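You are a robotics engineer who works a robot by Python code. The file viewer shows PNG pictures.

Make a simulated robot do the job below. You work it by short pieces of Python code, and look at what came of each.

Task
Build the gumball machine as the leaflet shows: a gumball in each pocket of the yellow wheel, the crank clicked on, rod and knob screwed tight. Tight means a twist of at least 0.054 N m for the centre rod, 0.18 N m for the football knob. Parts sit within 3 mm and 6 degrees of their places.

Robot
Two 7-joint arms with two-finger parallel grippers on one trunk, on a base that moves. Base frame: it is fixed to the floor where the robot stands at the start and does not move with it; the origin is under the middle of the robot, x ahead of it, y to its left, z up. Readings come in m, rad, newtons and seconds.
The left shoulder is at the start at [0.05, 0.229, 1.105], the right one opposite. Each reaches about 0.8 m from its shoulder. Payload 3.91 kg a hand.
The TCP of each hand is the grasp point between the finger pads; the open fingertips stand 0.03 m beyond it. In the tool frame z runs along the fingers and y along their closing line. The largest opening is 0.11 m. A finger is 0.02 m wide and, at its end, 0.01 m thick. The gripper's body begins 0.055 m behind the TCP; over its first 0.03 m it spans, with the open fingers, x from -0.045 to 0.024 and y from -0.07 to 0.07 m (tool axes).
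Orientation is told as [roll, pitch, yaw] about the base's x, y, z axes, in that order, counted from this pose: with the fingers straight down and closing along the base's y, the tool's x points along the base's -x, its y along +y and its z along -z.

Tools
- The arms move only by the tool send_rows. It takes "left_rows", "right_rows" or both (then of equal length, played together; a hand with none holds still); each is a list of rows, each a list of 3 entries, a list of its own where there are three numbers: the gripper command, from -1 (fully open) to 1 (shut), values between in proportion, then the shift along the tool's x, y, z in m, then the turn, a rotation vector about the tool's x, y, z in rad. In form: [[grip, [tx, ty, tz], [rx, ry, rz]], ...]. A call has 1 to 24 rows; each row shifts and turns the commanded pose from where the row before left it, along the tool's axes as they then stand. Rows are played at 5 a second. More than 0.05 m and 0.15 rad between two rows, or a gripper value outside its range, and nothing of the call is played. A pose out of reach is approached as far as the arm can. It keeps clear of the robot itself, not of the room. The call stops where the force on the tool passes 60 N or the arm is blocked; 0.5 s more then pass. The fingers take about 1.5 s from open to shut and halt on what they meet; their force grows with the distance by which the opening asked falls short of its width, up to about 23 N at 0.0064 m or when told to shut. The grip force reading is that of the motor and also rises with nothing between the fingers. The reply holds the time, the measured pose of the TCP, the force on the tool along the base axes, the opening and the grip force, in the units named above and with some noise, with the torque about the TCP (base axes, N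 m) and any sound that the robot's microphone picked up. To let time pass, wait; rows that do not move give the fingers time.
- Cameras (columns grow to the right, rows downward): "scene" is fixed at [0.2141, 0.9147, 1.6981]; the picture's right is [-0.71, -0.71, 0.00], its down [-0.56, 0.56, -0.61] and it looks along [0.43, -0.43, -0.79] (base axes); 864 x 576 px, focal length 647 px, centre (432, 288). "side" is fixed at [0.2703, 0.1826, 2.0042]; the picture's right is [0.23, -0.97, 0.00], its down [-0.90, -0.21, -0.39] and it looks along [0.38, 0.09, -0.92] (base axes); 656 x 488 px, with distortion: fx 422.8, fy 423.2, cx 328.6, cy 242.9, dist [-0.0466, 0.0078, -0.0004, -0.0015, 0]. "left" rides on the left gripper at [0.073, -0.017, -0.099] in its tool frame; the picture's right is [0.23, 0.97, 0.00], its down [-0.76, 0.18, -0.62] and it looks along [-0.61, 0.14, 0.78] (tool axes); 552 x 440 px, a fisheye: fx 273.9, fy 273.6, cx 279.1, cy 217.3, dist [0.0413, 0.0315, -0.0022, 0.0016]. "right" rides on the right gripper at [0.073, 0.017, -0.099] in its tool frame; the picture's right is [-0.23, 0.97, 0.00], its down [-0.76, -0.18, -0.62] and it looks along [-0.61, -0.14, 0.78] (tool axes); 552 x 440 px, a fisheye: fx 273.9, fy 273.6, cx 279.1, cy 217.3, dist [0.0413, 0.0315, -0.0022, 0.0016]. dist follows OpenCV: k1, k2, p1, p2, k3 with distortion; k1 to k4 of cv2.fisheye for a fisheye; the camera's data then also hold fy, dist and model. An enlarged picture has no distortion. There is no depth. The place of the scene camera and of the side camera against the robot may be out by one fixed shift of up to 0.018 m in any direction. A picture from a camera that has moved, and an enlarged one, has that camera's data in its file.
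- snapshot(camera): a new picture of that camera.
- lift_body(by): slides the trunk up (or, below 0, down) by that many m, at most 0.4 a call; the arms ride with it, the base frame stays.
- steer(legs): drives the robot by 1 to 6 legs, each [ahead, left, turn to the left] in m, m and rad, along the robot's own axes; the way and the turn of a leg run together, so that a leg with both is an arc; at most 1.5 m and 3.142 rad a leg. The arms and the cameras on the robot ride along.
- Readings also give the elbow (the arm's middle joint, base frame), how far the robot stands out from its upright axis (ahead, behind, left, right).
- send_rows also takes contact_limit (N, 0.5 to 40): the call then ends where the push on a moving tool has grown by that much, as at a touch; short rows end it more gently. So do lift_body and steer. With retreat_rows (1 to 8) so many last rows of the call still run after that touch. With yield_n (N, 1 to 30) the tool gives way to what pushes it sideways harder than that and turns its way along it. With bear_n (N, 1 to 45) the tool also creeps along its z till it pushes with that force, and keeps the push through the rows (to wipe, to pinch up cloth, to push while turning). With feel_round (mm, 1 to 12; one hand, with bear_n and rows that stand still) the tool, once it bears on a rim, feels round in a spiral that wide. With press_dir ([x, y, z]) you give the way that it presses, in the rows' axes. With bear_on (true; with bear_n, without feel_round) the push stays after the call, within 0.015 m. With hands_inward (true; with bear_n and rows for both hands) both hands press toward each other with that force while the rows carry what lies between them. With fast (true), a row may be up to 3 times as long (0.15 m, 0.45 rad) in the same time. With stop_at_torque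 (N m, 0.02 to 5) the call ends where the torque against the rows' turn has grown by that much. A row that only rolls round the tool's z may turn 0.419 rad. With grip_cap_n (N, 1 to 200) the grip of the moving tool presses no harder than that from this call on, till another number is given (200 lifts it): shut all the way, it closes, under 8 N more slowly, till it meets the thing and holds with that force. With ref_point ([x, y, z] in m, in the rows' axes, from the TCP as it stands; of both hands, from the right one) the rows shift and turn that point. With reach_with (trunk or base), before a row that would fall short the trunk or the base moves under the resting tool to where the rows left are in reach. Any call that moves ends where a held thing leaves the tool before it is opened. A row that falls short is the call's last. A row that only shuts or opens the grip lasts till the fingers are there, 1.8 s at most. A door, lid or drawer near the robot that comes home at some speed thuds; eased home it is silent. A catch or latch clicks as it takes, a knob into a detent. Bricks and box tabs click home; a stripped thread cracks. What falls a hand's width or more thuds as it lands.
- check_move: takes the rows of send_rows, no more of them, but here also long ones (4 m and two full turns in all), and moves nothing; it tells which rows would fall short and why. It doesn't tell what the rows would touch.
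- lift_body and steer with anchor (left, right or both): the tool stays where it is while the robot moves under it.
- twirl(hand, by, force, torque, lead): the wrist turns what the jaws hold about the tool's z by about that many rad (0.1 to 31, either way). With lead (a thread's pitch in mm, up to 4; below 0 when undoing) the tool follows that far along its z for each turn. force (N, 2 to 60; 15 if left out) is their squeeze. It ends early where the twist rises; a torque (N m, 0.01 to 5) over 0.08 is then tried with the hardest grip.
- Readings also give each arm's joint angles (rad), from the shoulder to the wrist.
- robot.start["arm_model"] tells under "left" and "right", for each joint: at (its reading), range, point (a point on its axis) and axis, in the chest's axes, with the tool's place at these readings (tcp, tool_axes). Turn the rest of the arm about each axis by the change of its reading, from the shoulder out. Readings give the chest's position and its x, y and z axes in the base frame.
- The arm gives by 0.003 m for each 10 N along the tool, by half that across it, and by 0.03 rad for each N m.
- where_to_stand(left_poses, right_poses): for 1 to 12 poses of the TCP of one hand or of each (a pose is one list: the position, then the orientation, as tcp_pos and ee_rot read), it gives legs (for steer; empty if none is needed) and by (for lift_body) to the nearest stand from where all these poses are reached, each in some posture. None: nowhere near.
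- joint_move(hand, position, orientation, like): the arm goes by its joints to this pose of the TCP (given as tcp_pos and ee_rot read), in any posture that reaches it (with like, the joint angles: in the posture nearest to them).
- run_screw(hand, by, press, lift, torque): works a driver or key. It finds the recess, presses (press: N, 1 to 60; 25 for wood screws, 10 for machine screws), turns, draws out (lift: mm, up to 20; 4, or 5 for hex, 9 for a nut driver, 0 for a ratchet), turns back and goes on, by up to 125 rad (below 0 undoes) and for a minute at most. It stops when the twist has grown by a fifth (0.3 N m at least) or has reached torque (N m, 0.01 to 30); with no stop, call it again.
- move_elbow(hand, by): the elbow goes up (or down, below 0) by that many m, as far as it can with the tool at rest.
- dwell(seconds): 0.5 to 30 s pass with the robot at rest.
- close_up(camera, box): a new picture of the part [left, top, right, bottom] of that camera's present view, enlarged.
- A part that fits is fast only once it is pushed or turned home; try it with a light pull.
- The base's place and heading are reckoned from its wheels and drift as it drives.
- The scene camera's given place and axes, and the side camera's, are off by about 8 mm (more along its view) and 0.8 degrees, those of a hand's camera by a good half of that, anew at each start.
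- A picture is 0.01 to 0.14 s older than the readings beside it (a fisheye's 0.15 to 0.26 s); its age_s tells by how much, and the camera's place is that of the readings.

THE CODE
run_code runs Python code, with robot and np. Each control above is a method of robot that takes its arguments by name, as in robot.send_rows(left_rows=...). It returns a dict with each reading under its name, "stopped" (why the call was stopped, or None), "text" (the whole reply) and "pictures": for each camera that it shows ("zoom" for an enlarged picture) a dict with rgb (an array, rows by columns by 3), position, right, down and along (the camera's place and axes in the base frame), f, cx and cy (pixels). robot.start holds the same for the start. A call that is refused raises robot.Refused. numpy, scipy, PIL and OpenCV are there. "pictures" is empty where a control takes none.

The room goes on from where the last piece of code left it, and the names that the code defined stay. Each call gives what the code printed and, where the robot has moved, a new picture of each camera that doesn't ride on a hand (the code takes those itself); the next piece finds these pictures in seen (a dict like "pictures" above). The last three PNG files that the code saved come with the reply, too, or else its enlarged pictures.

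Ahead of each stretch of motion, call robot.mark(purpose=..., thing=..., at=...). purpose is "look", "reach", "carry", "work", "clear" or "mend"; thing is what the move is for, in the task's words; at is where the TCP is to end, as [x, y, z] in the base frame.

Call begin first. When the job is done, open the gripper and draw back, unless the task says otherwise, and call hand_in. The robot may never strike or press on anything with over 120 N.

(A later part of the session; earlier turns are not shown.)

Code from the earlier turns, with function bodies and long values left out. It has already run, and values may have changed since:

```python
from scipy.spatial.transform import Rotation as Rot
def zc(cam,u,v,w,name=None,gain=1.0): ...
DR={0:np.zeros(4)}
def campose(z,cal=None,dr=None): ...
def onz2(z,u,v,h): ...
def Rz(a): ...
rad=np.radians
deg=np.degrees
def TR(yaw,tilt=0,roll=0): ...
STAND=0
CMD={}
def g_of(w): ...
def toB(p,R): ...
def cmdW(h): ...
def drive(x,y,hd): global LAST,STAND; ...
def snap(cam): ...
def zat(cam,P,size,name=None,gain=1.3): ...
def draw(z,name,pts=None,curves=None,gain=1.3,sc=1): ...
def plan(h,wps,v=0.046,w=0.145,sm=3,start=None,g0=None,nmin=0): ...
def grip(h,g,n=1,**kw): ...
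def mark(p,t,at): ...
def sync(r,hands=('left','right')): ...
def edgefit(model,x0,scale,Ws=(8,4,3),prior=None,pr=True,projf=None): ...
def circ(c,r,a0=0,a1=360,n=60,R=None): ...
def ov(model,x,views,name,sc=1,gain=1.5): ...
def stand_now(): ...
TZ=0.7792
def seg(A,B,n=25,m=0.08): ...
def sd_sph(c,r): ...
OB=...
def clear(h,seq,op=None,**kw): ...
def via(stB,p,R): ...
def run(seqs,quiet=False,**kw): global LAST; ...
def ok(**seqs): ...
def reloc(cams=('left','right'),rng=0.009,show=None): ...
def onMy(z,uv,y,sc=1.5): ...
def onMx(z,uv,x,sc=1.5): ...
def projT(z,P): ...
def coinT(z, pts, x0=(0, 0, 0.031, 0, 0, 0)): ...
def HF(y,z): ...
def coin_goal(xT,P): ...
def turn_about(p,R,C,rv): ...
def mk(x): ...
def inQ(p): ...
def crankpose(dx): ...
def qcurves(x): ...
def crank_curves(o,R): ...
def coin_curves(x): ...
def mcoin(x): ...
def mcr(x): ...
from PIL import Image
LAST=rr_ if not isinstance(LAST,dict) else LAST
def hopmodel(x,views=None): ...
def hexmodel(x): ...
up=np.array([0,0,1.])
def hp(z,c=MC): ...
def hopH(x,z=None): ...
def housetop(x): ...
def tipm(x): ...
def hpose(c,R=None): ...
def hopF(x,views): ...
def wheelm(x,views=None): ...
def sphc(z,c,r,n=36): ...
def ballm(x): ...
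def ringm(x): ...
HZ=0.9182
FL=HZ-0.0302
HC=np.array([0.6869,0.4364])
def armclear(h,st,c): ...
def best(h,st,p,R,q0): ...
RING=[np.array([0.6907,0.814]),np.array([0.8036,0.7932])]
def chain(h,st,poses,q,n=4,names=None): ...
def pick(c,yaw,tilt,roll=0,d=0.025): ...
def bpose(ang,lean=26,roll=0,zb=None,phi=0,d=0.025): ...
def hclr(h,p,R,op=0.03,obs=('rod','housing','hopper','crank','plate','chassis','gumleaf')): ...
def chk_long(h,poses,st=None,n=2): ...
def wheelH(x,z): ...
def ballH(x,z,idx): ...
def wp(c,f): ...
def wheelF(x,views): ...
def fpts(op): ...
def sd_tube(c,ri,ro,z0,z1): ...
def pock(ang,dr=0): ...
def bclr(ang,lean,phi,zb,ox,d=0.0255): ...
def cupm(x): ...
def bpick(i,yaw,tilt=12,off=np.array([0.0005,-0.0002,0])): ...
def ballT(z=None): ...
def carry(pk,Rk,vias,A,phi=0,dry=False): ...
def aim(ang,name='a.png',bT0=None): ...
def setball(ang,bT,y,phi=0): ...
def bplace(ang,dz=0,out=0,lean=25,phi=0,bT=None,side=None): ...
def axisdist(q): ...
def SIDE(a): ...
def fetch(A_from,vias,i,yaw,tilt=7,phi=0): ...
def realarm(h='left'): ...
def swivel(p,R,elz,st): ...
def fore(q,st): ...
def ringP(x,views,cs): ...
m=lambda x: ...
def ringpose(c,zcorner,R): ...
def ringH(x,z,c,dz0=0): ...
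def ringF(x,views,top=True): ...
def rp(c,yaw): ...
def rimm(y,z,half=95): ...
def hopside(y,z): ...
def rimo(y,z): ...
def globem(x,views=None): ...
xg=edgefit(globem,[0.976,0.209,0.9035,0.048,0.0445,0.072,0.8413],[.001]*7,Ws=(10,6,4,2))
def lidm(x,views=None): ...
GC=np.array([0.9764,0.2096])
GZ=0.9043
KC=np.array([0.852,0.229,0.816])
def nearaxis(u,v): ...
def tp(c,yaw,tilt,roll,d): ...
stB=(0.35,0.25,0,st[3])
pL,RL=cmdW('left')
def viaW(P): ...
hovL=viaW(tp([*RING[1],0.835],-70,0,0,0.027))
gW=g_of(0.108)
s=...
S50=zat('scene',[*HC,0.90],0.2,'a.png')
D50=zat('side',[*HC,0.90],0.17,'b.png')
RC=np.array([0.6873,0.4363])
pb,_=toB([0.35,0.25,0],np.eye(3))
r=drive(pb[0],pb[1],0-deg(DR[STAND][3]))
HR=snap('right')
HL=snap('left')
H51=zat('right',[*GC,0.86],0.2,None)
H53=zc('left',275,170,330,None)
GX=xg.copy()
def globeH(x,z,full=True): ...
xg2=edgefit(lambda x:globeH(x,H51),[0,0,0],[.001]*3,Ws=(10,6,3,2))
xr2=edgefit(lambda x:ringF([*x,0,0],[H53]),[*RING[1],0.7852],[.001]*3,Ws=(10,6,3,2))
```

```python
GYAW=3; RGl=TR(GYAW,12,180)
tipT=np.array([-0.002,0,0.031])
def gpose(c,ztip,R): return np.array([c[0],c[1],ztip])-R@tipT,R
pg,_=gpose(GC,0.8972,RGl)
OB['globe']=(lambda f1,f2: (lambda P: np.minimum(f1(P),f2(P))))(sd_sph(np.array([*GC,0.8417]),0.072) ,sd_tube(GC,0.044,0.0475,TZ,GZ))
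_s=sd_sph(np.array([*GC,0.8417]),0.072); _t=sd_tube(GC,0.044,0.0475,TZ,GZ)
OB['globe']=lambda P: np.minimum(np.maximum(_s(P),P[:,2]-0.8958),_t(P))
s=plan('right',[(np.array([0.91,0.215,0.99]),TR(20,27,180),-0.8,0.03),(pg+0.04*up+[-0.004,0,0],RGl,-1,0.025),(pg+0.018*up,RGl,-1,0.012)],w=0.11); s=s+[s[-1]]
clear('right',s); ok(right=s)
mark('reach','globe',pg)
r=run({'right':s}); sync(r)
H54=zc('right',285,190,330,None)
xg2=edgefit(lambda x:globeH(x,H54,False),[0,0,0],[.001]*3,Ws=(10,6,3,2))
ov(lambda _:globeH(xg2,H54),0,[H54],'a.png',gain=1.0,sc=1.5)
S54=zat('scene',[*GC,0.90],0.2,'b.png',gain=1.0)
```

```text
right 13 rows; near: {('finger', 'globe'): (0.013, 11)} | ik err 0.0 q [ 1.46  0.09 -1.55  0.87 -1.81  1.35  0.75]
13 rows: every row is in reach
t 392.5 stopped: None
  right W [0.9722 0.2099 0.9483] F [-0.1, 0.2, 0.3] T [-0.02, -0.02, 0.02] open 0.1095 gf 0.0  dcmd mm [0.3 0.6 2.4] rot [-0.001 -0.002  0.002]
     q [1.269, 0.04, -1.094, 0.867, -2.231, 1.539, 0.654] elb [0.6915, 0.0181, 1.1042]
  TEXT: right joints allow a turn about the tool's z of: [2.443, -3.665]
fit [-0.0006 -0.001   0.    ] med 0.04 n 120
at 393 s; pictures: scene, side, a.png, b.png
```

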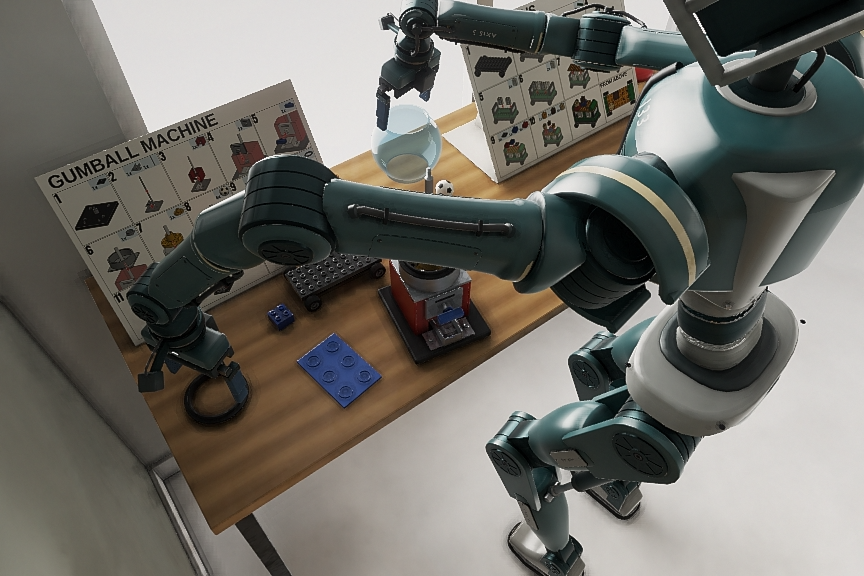

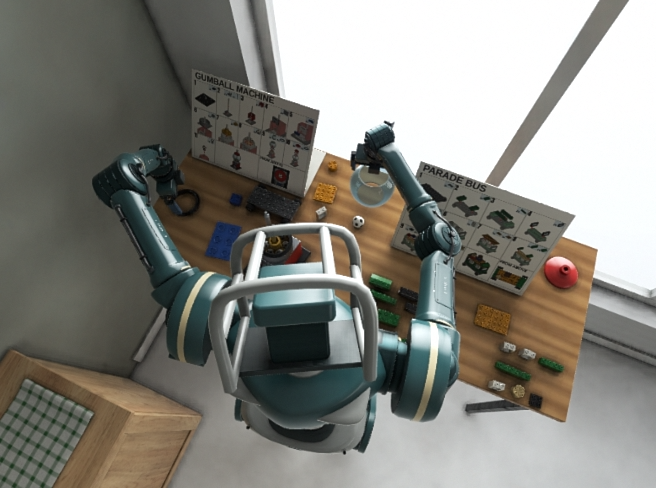

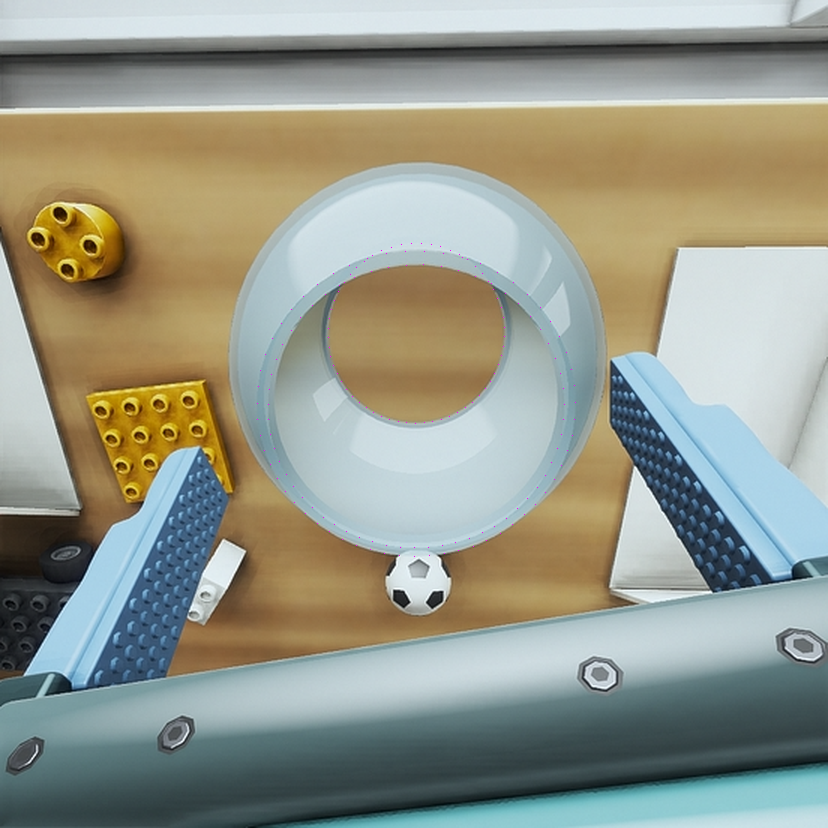

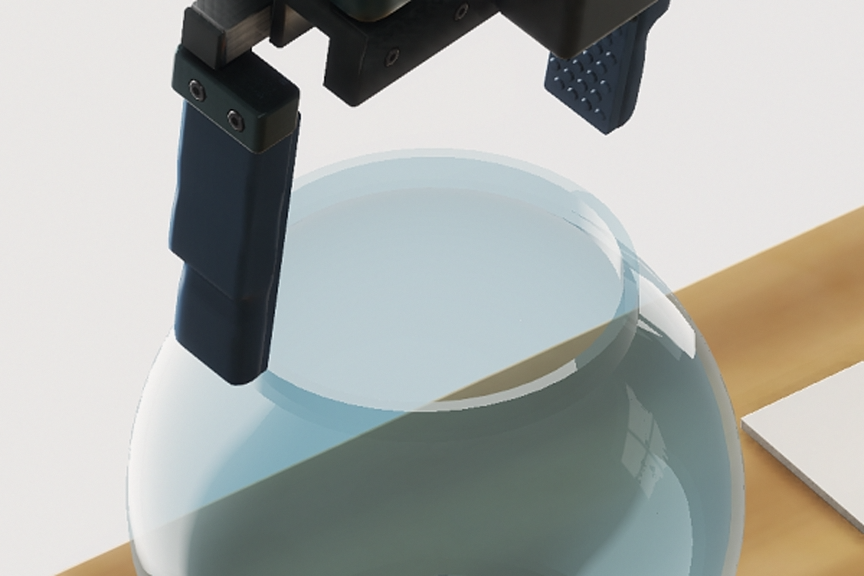

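```python
pg,_=gpose(GC+np.array([-0.0005,-0.0008]),0.8970,RGl)
s=plan('right',[(pg,RGl,-1,0.005)],sm=1); s=s+[s[-1]]
r=run({'right':s},contact_limit=4); sync(r)
H55=zc('right',285,190,330,None)
xg2=edgefit(lambda x:globeH(x,H55,False),[0,0,0],[.001]*3,Ws=(10,6,3,2))
p0,R0=cmdW('right'); print('rim centre in tool',R0.T@(np.array([*GC,GZ])+xg2-p0))
ov0=(p0+R0@tipT)[2]-(GZ+xg2[2]); print('tip below rim',ov0)
if -0.0088<ov0<-0.0062:
    r=grip('right',1)
    r=run({'right':[(CMD['right'][0],CMD['right'][1],1)]*2})
S55=zat('scene',[*GC,0.90],0.16,'b.png',gain=1.3)
H55=zc('right',285,190,330,'a.png')
```

```text
t 393.9 stopped: None
  right W [0.9732 0.2068 0.9263] F [0.2, 0.2, -0.8] T [0.01, -0.01, 0.03] open 0.1095 gf 0.0  dcmd mm [ 1.8 -1.8 -1.4] rot [-0.001 -0.002 -0.   ]
     q [1.239, 0.044, -1.108, 0.852, -2.239, 1.497, 0.646] elb [0.6895, 0.0144, 1.0932]
  TEXT: right joints allow a turn about the tool's z of: [2.443, -3.665]
fit [-0.0002 -0.0017 -0.0013] med 0.2 n 118
rim centre in tool [-0.0016 -0.0007  0.0237]
tip below rim -0.007207837131179007
t 395.0 stopped: None
  right W [0.9717 0.2081 0.928 ] F [0.7, 0.1, 1.1] T [-0.1, 0.01, -0.01] open 0.0939 gf 22.9  dcmd mm [-1.2  1.1  1.4] rot [-0.006  0.001 -0.008]
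     q [1.243, 0.04, -1.112, 0.853, -2.244, 1.503, 0.658] elb [0.6887, 0.0164, 1.0936]
  TEXT: right joints allow a turn about the tool's z of: [2.443, -3.665]
t 395.5 stopped: None
  right W [0.9717 0.2081 0.928 ] F [0.4, 0.0, 1.8] T [-0.08, 0.03, 0.0] open 0.0939 gf 22.8  dcmd mm [-1.2  1.1  1.4] rot [-0.006 -0.001 -0.008]
     q [1.243, 0.04, -1.112, 0.853, -2.244, 1.503, 0.658] elb [0.6892, 0.0185, 1.0936]
  TEXT: right joints allow a turn about the tool's z of: [2.443, -3.665]
at 396 s; pictures: scene, side, b.png, a.png
```

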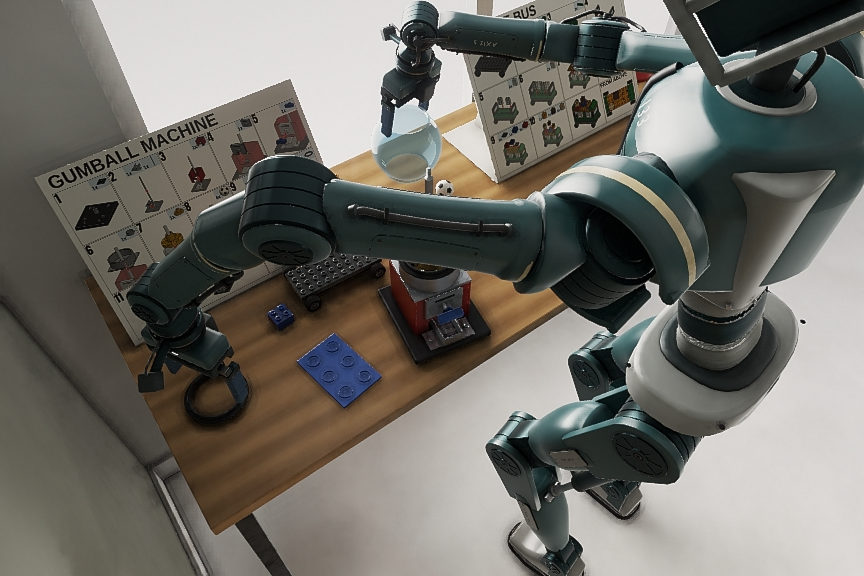

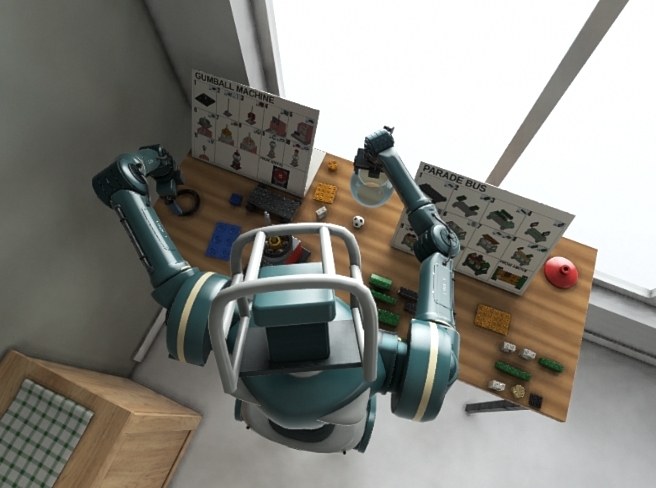

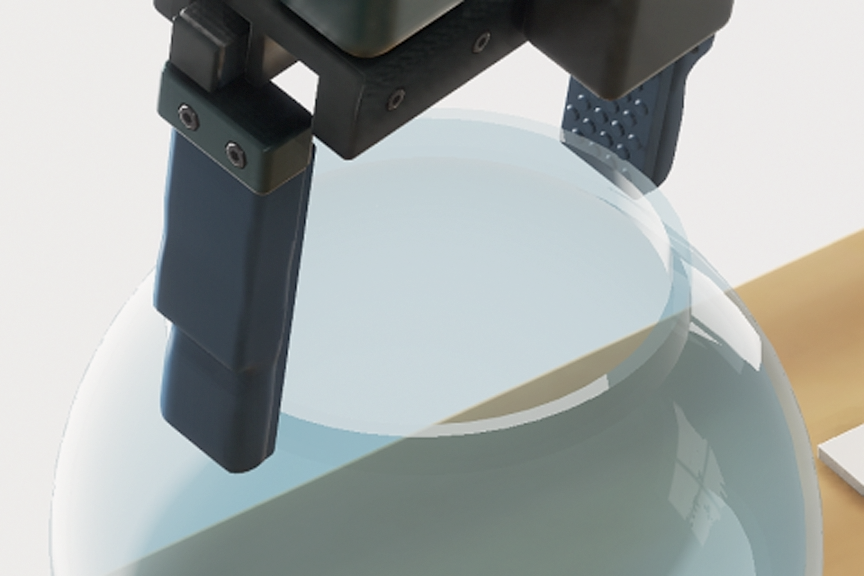

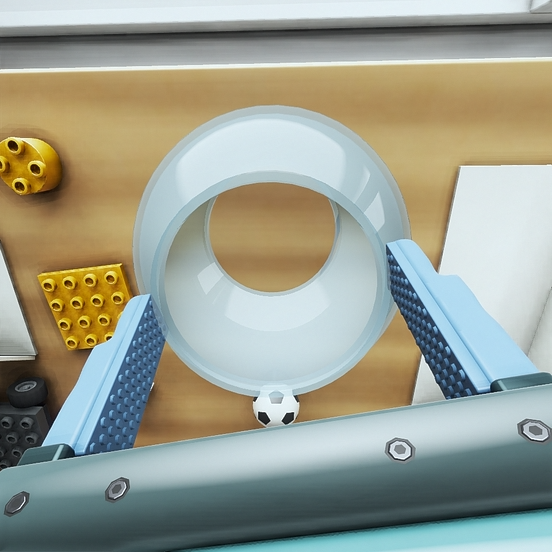

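```python
def globeF(x,views,bottom=True):
    C=np.array(x[:3]); Q=Rot.from_rotvec([rad(x[3]),rad(x[4]),0]).as_matrix()   # centre of the top rim
    out=[]
    for z in views:
        L=[circ([0,0,0],0.0475),circ([0,0,0],0.0442)]
        if bottom: L+=[circ([0,0,-0.125],0.0442)]
        out+=[(z,C+P@Q.T) for P in L]+[(z,sphc(z,C+Q@np.array([0,0,-0.0625]),0.0718,70))]
    return out
p0,R0=cmdW('right')
xa=edgefit(lambda x:globeF(x,[H55]),[*GC,GZ-0.001,0,0],[.001]*3+[1,1],Ws=(6,4,3,2))
pc0,Rc0=campose(H55); inC0=Rc0.T@(xa[:3]-pc0) 
mark('carry','globe',gpose(RC,1.039,RGl)[0])
s=plan('right',[(p0+0.02*up,R0,1,0.005)]); s=s+[s[-1]]*3
r=run({'right':s}); sync(r); print(r.get('right_mean force'))
H56=zc('right',285,190,330,None)
p1,R1=cmdW('right')
xb_=edgefit(lambda x:globeF(x,[H56]),[*GC,GZ+0.018,0,0],[.001]*3+[1,1],Ws=(8,5,3,2))
pc1,Rc1=campose(H56); print(inC0,Rc1.T@(xb_[:3]-pc1))
gT=R1.T@(xb_[:3]-p1); print(gT)
ov(lambda _:globeF(xb_,[H56]),0,[H56],'a.png',gain=1.0,sc=1.5)
```

```text
fit [ 0.9769  0.2079  0.9056  0.2861 -0.0976] med 0.25 n 243
t 397.4 stopped: None
  right W [0.9732 0.2083 0.9465] F [-0.1, 0.6, -1.6] T [-0.04, 0.0, 0.06] open 0.094 gf 22.6  dcmd mm [ 0.3  1.2 -0.1] rot [-0.004 -0.    -0.009]
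     q [1.269, 0.047, -1.103, 0.876, -2.229, 1.539, 0.667] elb [0.6913, 0.0139, 1.1035]
  TEXT: right joints allow a turn about the tool's z of: [2.443, -3.665]
[0.18, -0.1, -2.19]
fit [ 0.9756  0.2085  0.9216  0.4498 -0.145 ] med 0.23 n 242
[ 0.0023 -0.011   0.1468] [ 0.0023 -0.011   0.1468]
[-0.0019 -0.0001  0.0242]
at 397 s; pictures: scene, side, a.png
```

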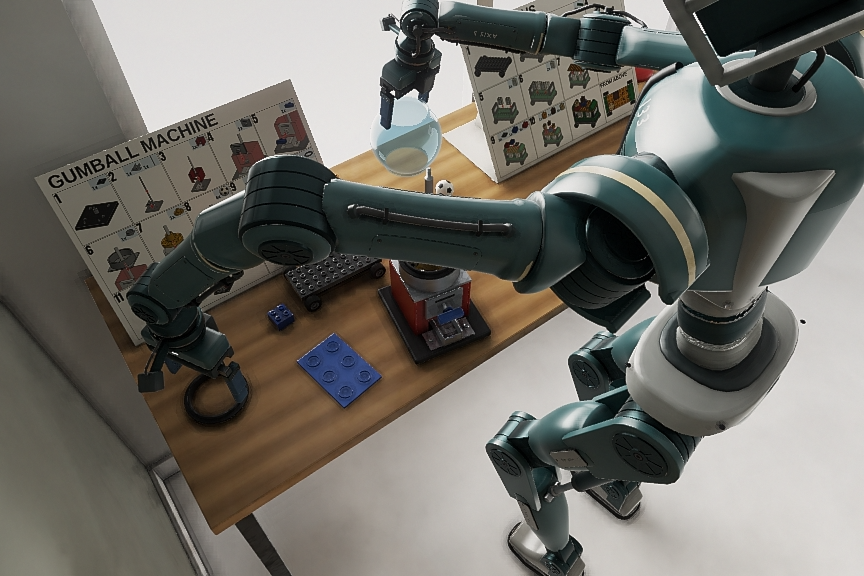

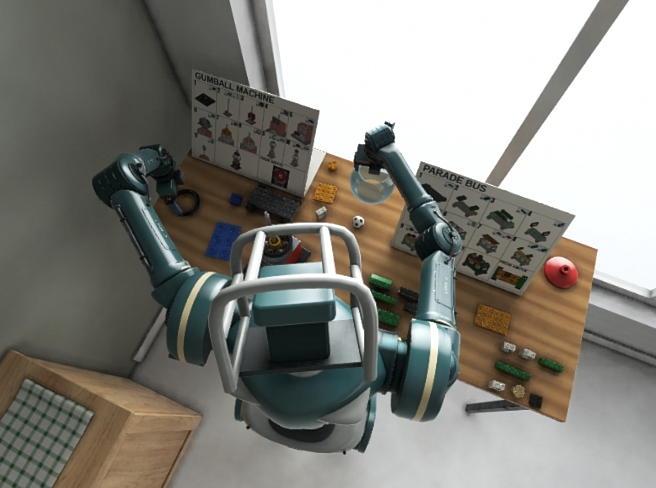

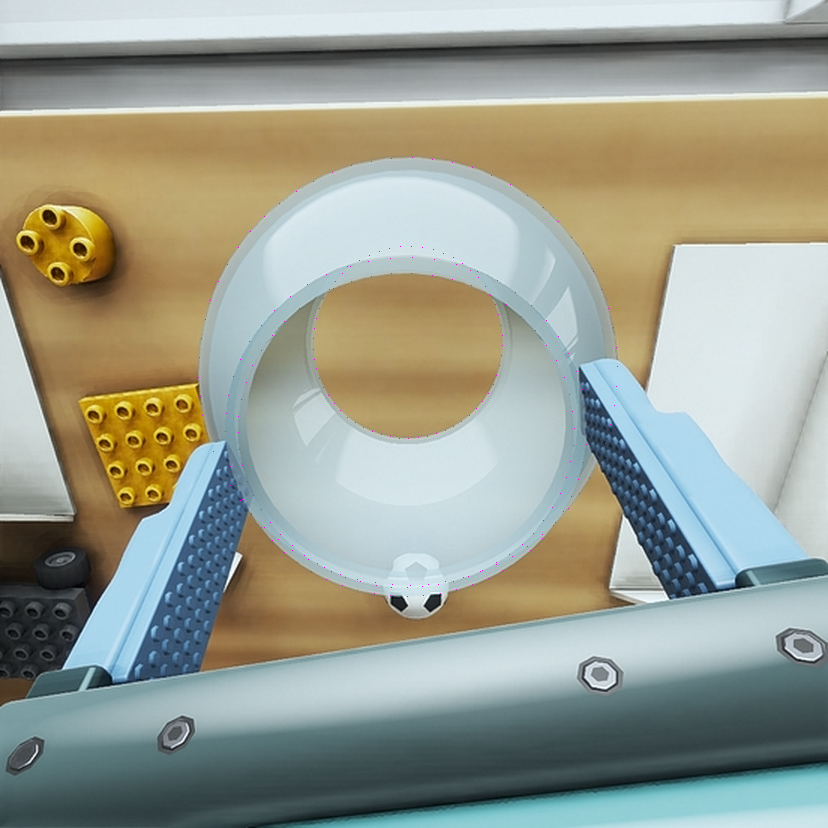

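```python
Rlev=Rot.from_rotvec([rad(-0.35),rad(0.12),0]).as_matrix()@R1
def gp(c,dy):
    R=Rz(rad(dy))@Rlev; return np.array(c)-R@gT,R
DY=45
W=[(*gp([0.96,0.222,1.02],4),1,0.022),(*gp([0.885,0.285,1.18],18),1,0.03),(*gp([0.80,0.36,1.243],32),1,0.028),(*gp([0.705,0.428,1.245],DY-2),1,0.024),(*gp([*RC,1.21],DY),1,0.018),(*gp([*RC,1.09],DY),1,0.024),(*gp([*RC,1.062],DY),1,0.01)]
s=plan('right',W,w=0.07); s=s+[s[-1]]
gpts=np.vstack([circ([0,0,-0.125],0.0475,n=32),circ([0,0,-0.125],0.0442,n=32)]+[circ([0,0,-0.0625+h],np.sqrt(0.072**2-h*h),n=32) for h in (-0.05,-0.03,0,0.03)])
ext=gpts@Rlev+gT
clear('right',s,op=0.095,extra=ext,skip=('disc','table','globe'))
chk_long('right',[w[:2] for w in W]+[gp([*RC,1.044],DY)],n=3)
ok(right=s)
r=run({'right':s}); sync(r)
H57=zc('right',285,190,330,None)
p1,R1=cmdW('right')
xa=edgefit(lambda x:globeF(x,[H57],False),[*(p1+R1@gT),0,0],[.001]*3+[1,1],Ws=(8,5,3,2))
pc1,Rc1=campose(H57); print(inC0,Rc1.T@(xa[:3]-pc1))
ov(lambda _:globeF(xa,[H57]),0,[H57],'a.png',gain=1.3,sc=1.5)
S57=zat('scene',[*RC,0.94],0.2,'b.png'); L57=zat('left',[*RC,0.96],0.2,'c.png')
```

```text
right 34 rows; near: {('held', 'rod'): (0.02, 20), ('held', 'ring1'): (0.01, 33), ('held', 'hopper'): (0.019, 33)} | ik err 0.0 q [ 2.   -0.22 -1.66  1.5  -1.3   1.29  0.88]
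every row is in reach
34 rows: every row is in reach
t 404.7 stopped: None
  right W [0.6836 0.432  1.0875] F [-0.1, -0.9, -1.6] T [0.0, 0.02, 0.01] open 0.094 gf 22.6  dcmd mm [-1.5 -2.2  1.4] rot [0.007 0.001 0.002]
     q [1.859, -0.206, -1.545, 1.52, -1.457, 1.426, 0.906] elb [0.6804, 0.0937, 1.2723]
  TEXT: right joints allow a turn about the tool's z of: [2.094, -3.84]
fit [ 0.686   0.4344  1.0638  0.5783 -0.1724] med 0.21 n 189
[ 0.0023 -0.011   0.1468] [ 0.0023 -0.011   0.1469]
at 405 s; pictures: scene, side, a.png, b.png, c.png
```

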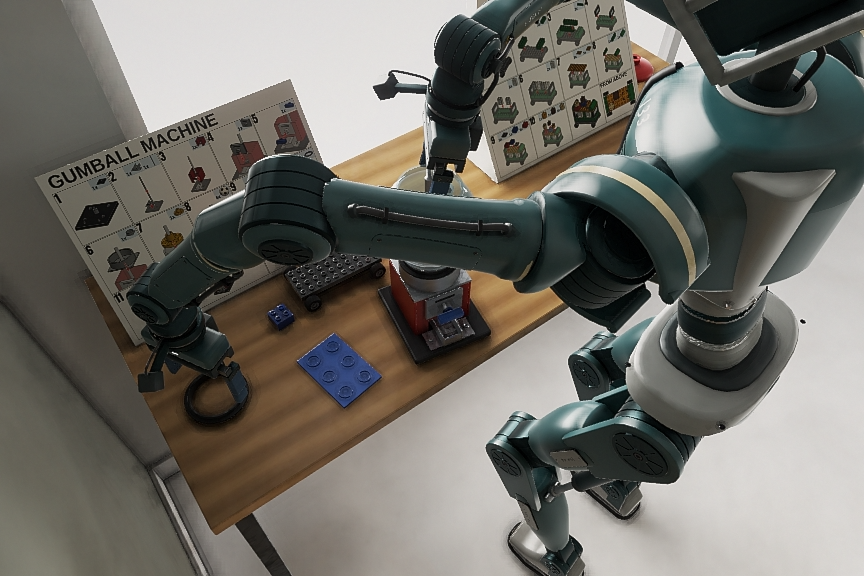

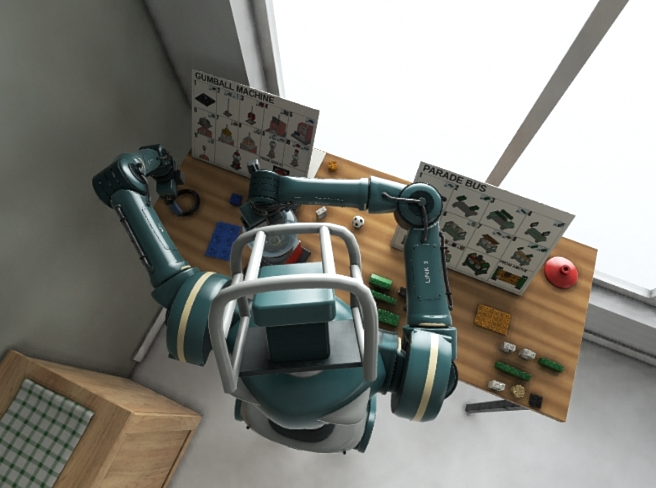

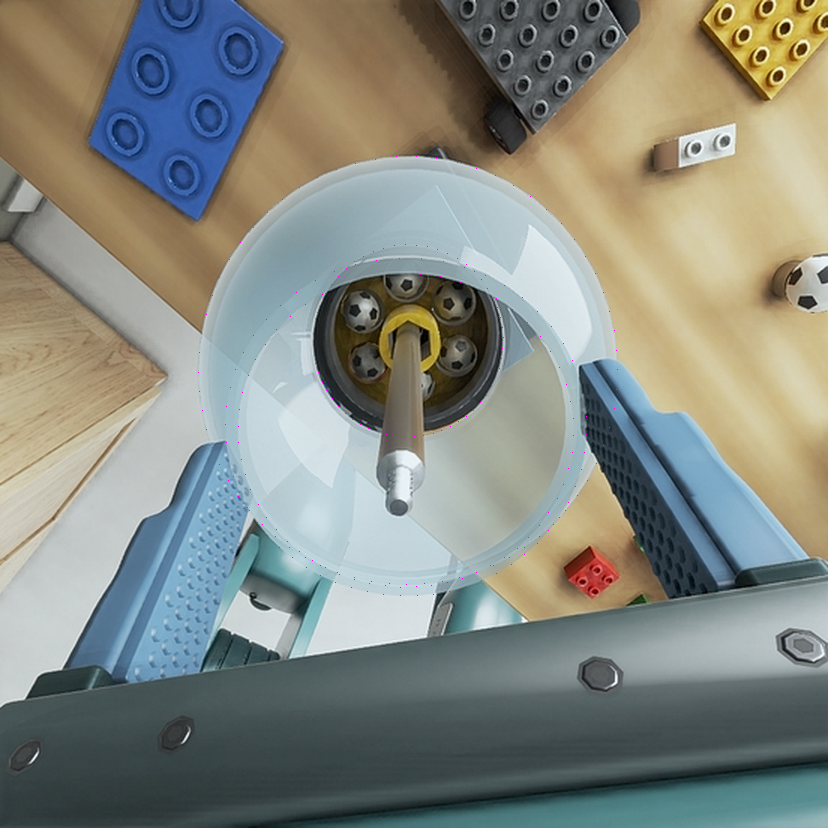

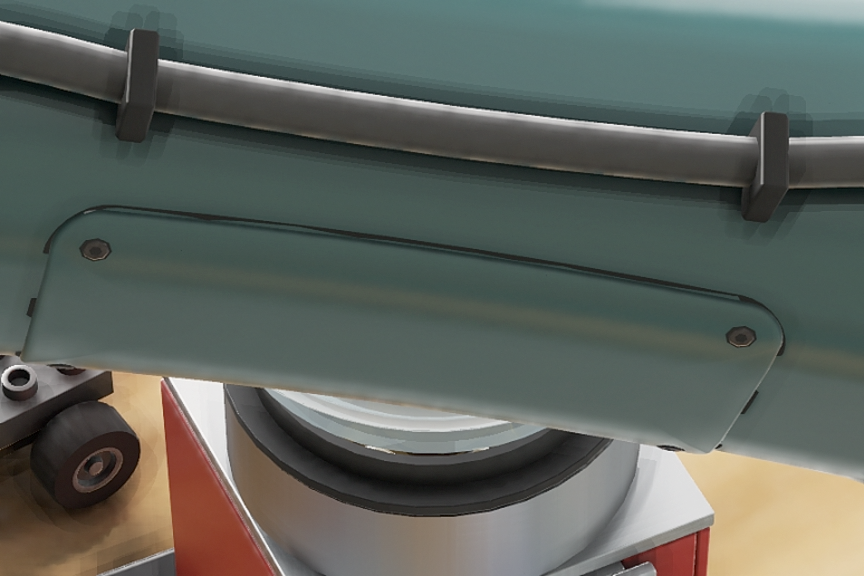

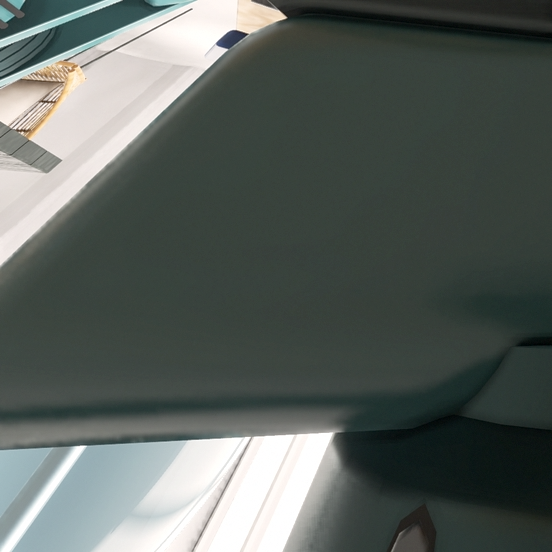

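```python
def gaim(name='a.png'):
    z=zc('right',283,163,100,None); zt=zc('right',285,190,330,None)
    p1,R1=cmdW('right')
    xa=edgefit(lambda x:globeF(x,[zt],True),[*(p1+R1@gT),0,0],[.001]*3+[1,1],Ws=(6,4,3,2),pr=False)
    Q=Rot.from_rotvec([rad(xa[3]),rad(xa[4]),0]).as_matrix(); B=xa[:3]+Q@np.array([0,0,-0.125])
    pc=campose(z)[0]; a=deg(np.arctan2(B[1]-pc[1],B[0]-pc[0]))
    mb=lambda x:[(z,circ([x[0],x[1],B[2]],0.0442,a-105,a+105,70))]
    xb=edgefit(mb,B[:2],[.001]*2,Ws=(8,5,3,2),pr=False)
    mr=lambda x:[(z,circ([x[0],x[1],HZ+0.009],0.0395,a-120,a+120,70)),(z,circ([x[0]-0.0006,x[1]-0.0006,FL+0.04],0.0151,a+60,a+300,40))]
    xr=edgefit(mr,RC,[.001]*2,Ws=(12,6,3,2),pr=False)
    ov(lambda _:mb(xb)+mr(xr),0,[z],name,gain=2.0,sc=1.6)
    print('tilt',xa[3:].round(2),'bottom',B.round(4),xb.round(4),'ring',xr.round(4),'globe-ring mm',((xb-xr)*1000).round(1),'height over flange',round(B[2]-HZ-0.003,4))
    return xb-xr,B,xa
d,B,xa=gaim()
```

```text
tilt [ 0.6  -0.08] bottom [0.6862 0.4357 0.9388] [0.6863 0.4356] ring [0.6869 0.4349] globe-ring mm [-0.5  0.7] height over flange 0.0176
at 405 s; pictures: a.png
```

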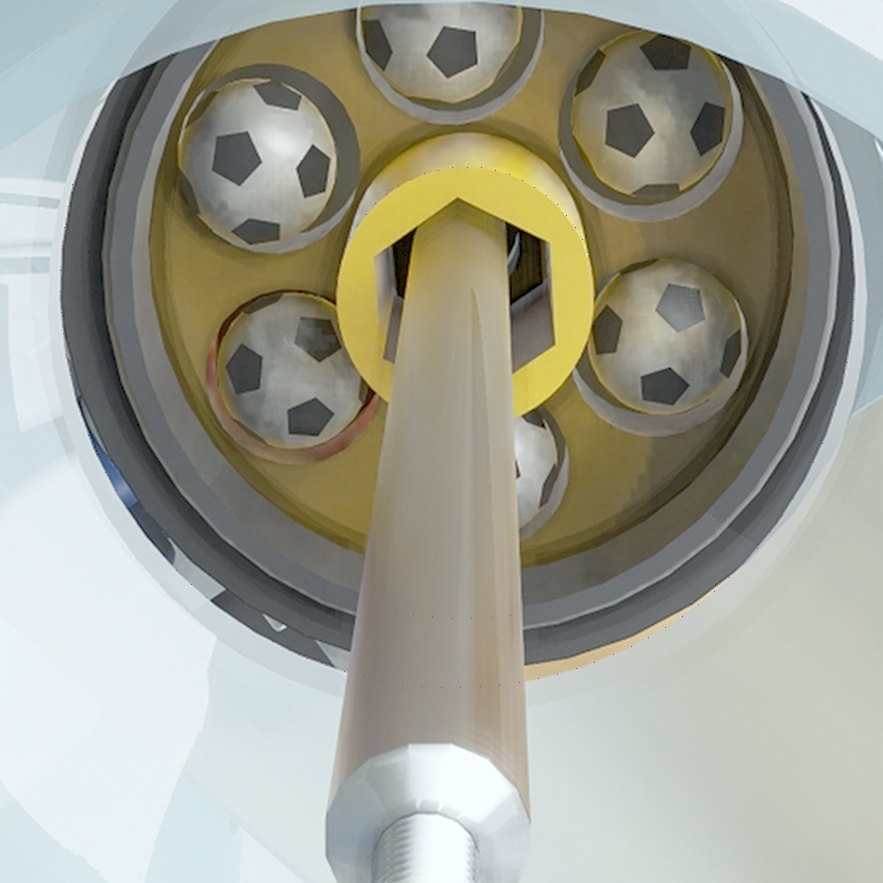

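```python
p1,R1=cmdW('right')
pa,Ra=turn_about(p1,R1,B,np.array([rad(-0.5),rad(0.05),0])); pa=pa-np.array([*d,0])-0.009*up
s=plan('right',[(pa,Ra,1,0.003)],sm=1); s=s+[s[-1]]
r=run({'right':s},quiet=True)
cmd=cmdW('right'); sync(r)
d,B,xa=gaim()
assert np.abs(d).max()<0.003
p1,R1=cmdW('right'); pa=p1-np.array([*d,0])
s=plan('right',[(pa-0.0005*up,R1,1,0.001),(pa-(B[2]-HZ-0.003+0.002)*up,R1,1,0.0012)],sm=1)
r=run({'right':s},contact_limit=4); sync(r)
d,B,xa=gaim()
S57=zat('scene',[*RC,0.92],0.16,'b.png')
```

```text
tilt [-0.25 -0.11] bottom [0.6877 0.4337 0.932 ] [0.6878 0.4336] ring [0.6895 0.4374] globe-ring mm [-1.7 -3.8] height over flange 0.0108
Traceback (most recent call last):
  File "code184", line 8, in <module>
    assert np.abs(d).max()<0.003
           ^^^^^^^^^^^^^^^^^^^^^
AssertionError
at 406 s; pictures: scene, side, a.png
```

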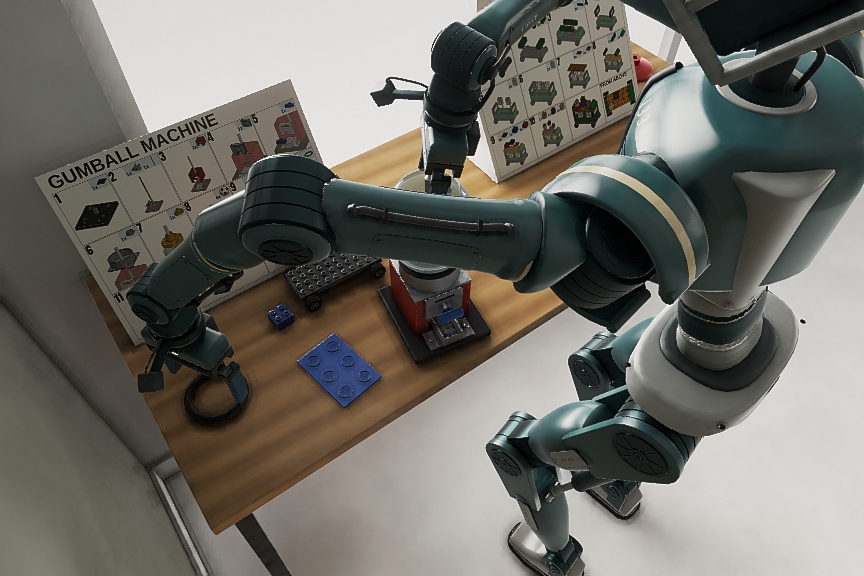

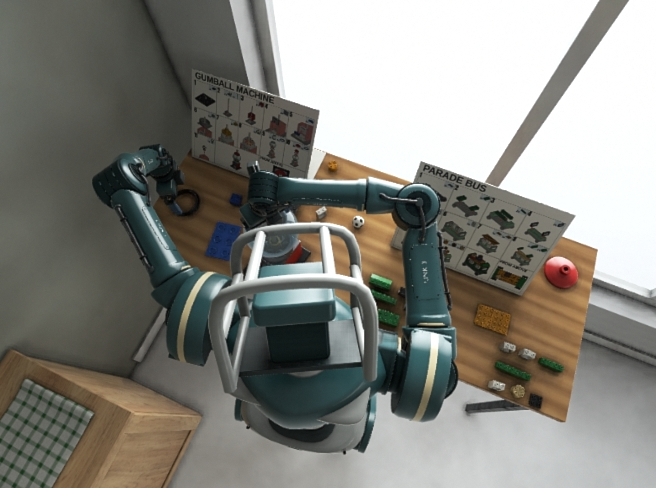

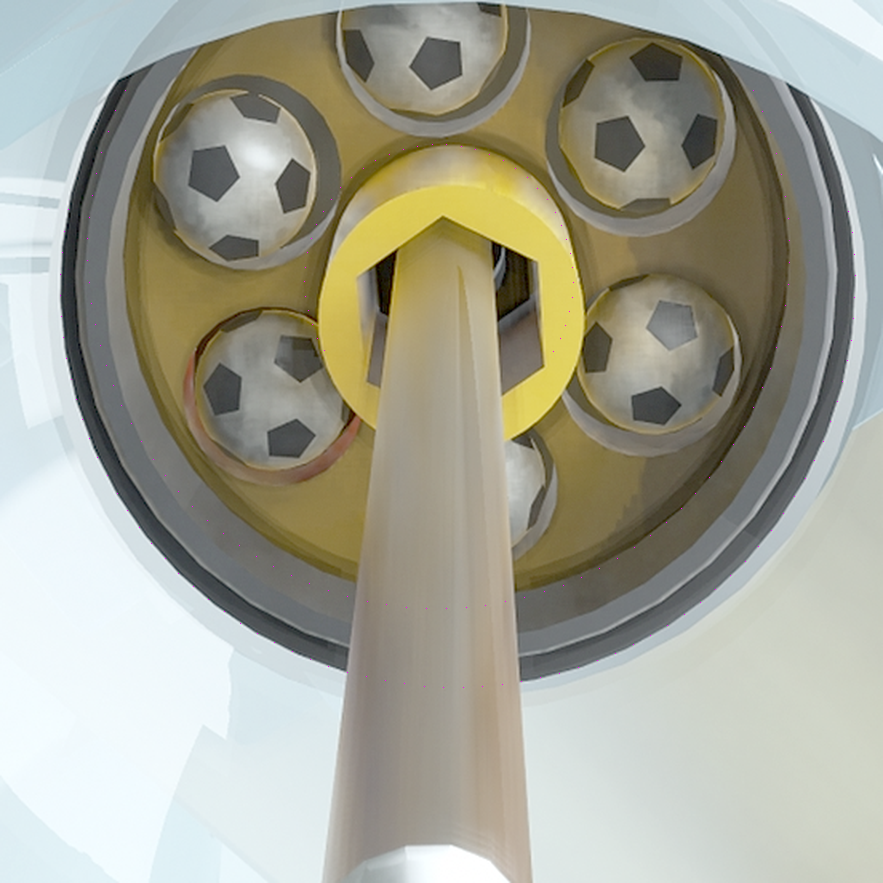

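```python
def gaim(name='a.png',init=None):
    z=zc('right',283,163,100,None); zt=zc('right',285,190,330,None)
    p1,R1=cmdW('right')
    xa=edgefit(lambda x:globeF(x,[zt],True),[*(p1+R1@gT),0,0],[.001]*3+[1,1],Ws=(6,4,3,2),pr=False)
    Q=Rot.from_rotvec([rad(xa[3]),rad(xa[4]),0]).as_matrix(); B=xa[:3]+Q@np.array([0,0,-0.125])
    pc=campose(z)[0]; a=deg(np.arctan2(B[1]-pc[1],B[0]-pc[0]))
    mb=lambda x:[(z,circ([x[0],x[1],B[2]],0.0442,a-105,a+105,70))]
    xb=edgefit(mb,B[:2],[.001]*2,Ws=(8,5,3,2),pr=False)
    im=z['rgb'].astype(float); ys=(im[...,0]>0.8*np.percentile(im[...,0]-im[...,2],99.5)+im[...,2])
    def mh(x):
        c=[x[0],x[1],FL+0.04]; V=[np.array([c[0]+0.0117*np.cos(rad(-20.1+60*k)),c[1]+0.0117*np.sin(rad(-20.1+60*k)),c[2]]) for k in range(7)]
        return [(z,circ(c,0.0151,a+40,a+320,60))]+[(z,seg(V[k],V[k+1],10)) for k in range(6)]
    c0=onz2(z,*init,FL+0.04)[:2]
    xh=edgefit(mh,c0,[.001]*2,Ws=(8,5,3,2),pr=False)
    mr=lambda x:[(z,circ([x[0],x[1],HZ+0.009],0.0395,a-120,a+120,70)),(z,circ([x[0],x[1],HZ+0.009],0.043,a-100,a+100,70))]
    xr=edgefit(mr,xh+[0.0006,0.0006],[.001]*2,Ws=(5,3,2),pr=False)
    ov(lambda _:mb(xb)+mr(xr)+mh(xh),0,[z],name,gain=2.0,sc=1.6)
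    print('tilt',xa[3:].round(2),'bottom',xb.round(4),'hub',xh.round(4),'ring',xr.round(4),'globe-ring mm',((xb-xr)*1000).round(1),'height over flange',round(B[2]-HZ-0.003,4))
    return xb-xr,B,xa
d,B,xa=gaim(init=(451/1.6,319/1.6))
```

```text
tilt [-0.25 -0.11] bottom [0.6878 0.4336] hub [0.6862 0.4331] ring [0.6876 0.4336] globe-ring mm [ 0.2 -0.1] height over flange 0.0108
at 406 s; pictures: a.png
```

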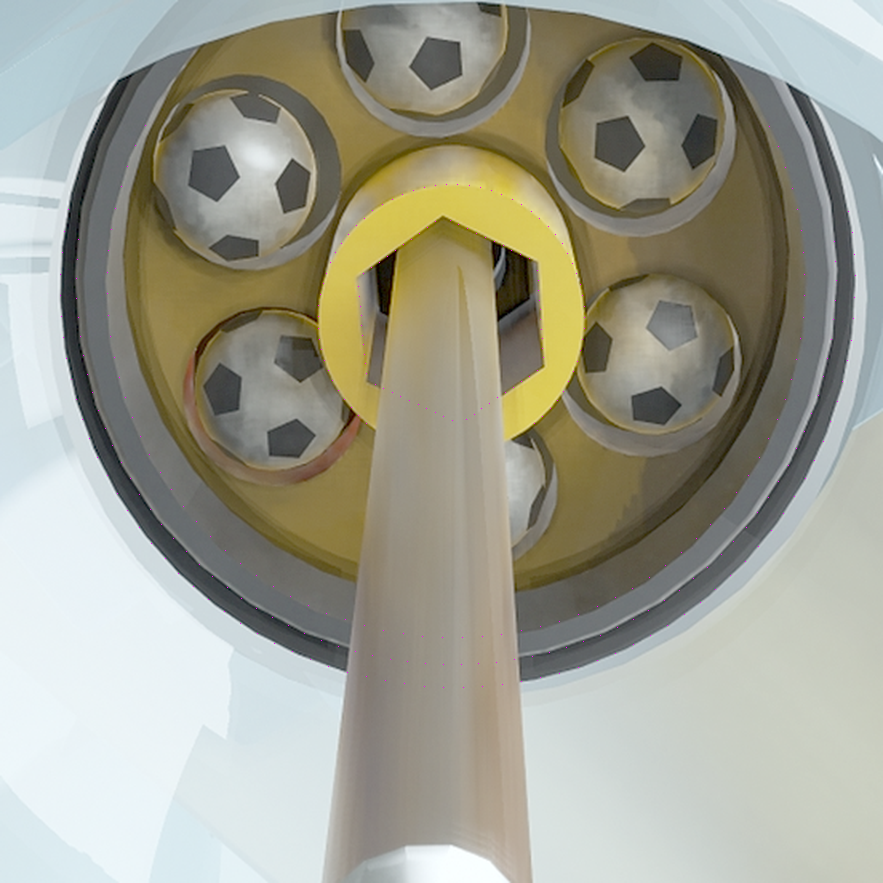

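```python
p1,R1=cmdW('right'); pa=p1-np.array([*d,0])
s=plan('right',[(pa-0.013*up,R1,1,0.0013)],sm=1)
r=run({'right':s},contact_limit=4); sync(r)
S57=zat('scene',[*RC,0.92],0.16,'b.png')
z=zc('right',283,163,100,None); draw(z,'a.png',gain=2,sc=1.6)
p2,R2=cmdW('right'); print(p2-p1,(p2+R2@gT))
```

```text
t 408.7 stopped: stopped in row 11 (right hand): the force on the tool changed by as much as was asked; the commanded pose now lies on the row's line, as far along as the tool got
  right W [0.686  0.4321 1.0689] F [-0.6, -0.2, -1.6] T [-0.02, -0.02, -0.01] open 0.094 gf 22.2  dcmd mm [0.5 0.1 2.3] rot [-0. -0.  0.]
     q [1.834, -0.218, -1.576, 1.518, -1.477, 1.408, 0.909] elb [0.6816, 0.0949, 1.2653]
  TEXT: right joints allow a turn about the tool's z of: [2.094, -3.84] | stopped in row 11 (right hand): the force on the tool changed by as much as was asked; the commanded pose now lies on the row's line, as far along as the tool got
[-0.     -0.     -0.0096] [0.6879 0.4339 1.0459]
at 409 s; pictures: scene, side, b.png, a.png
```

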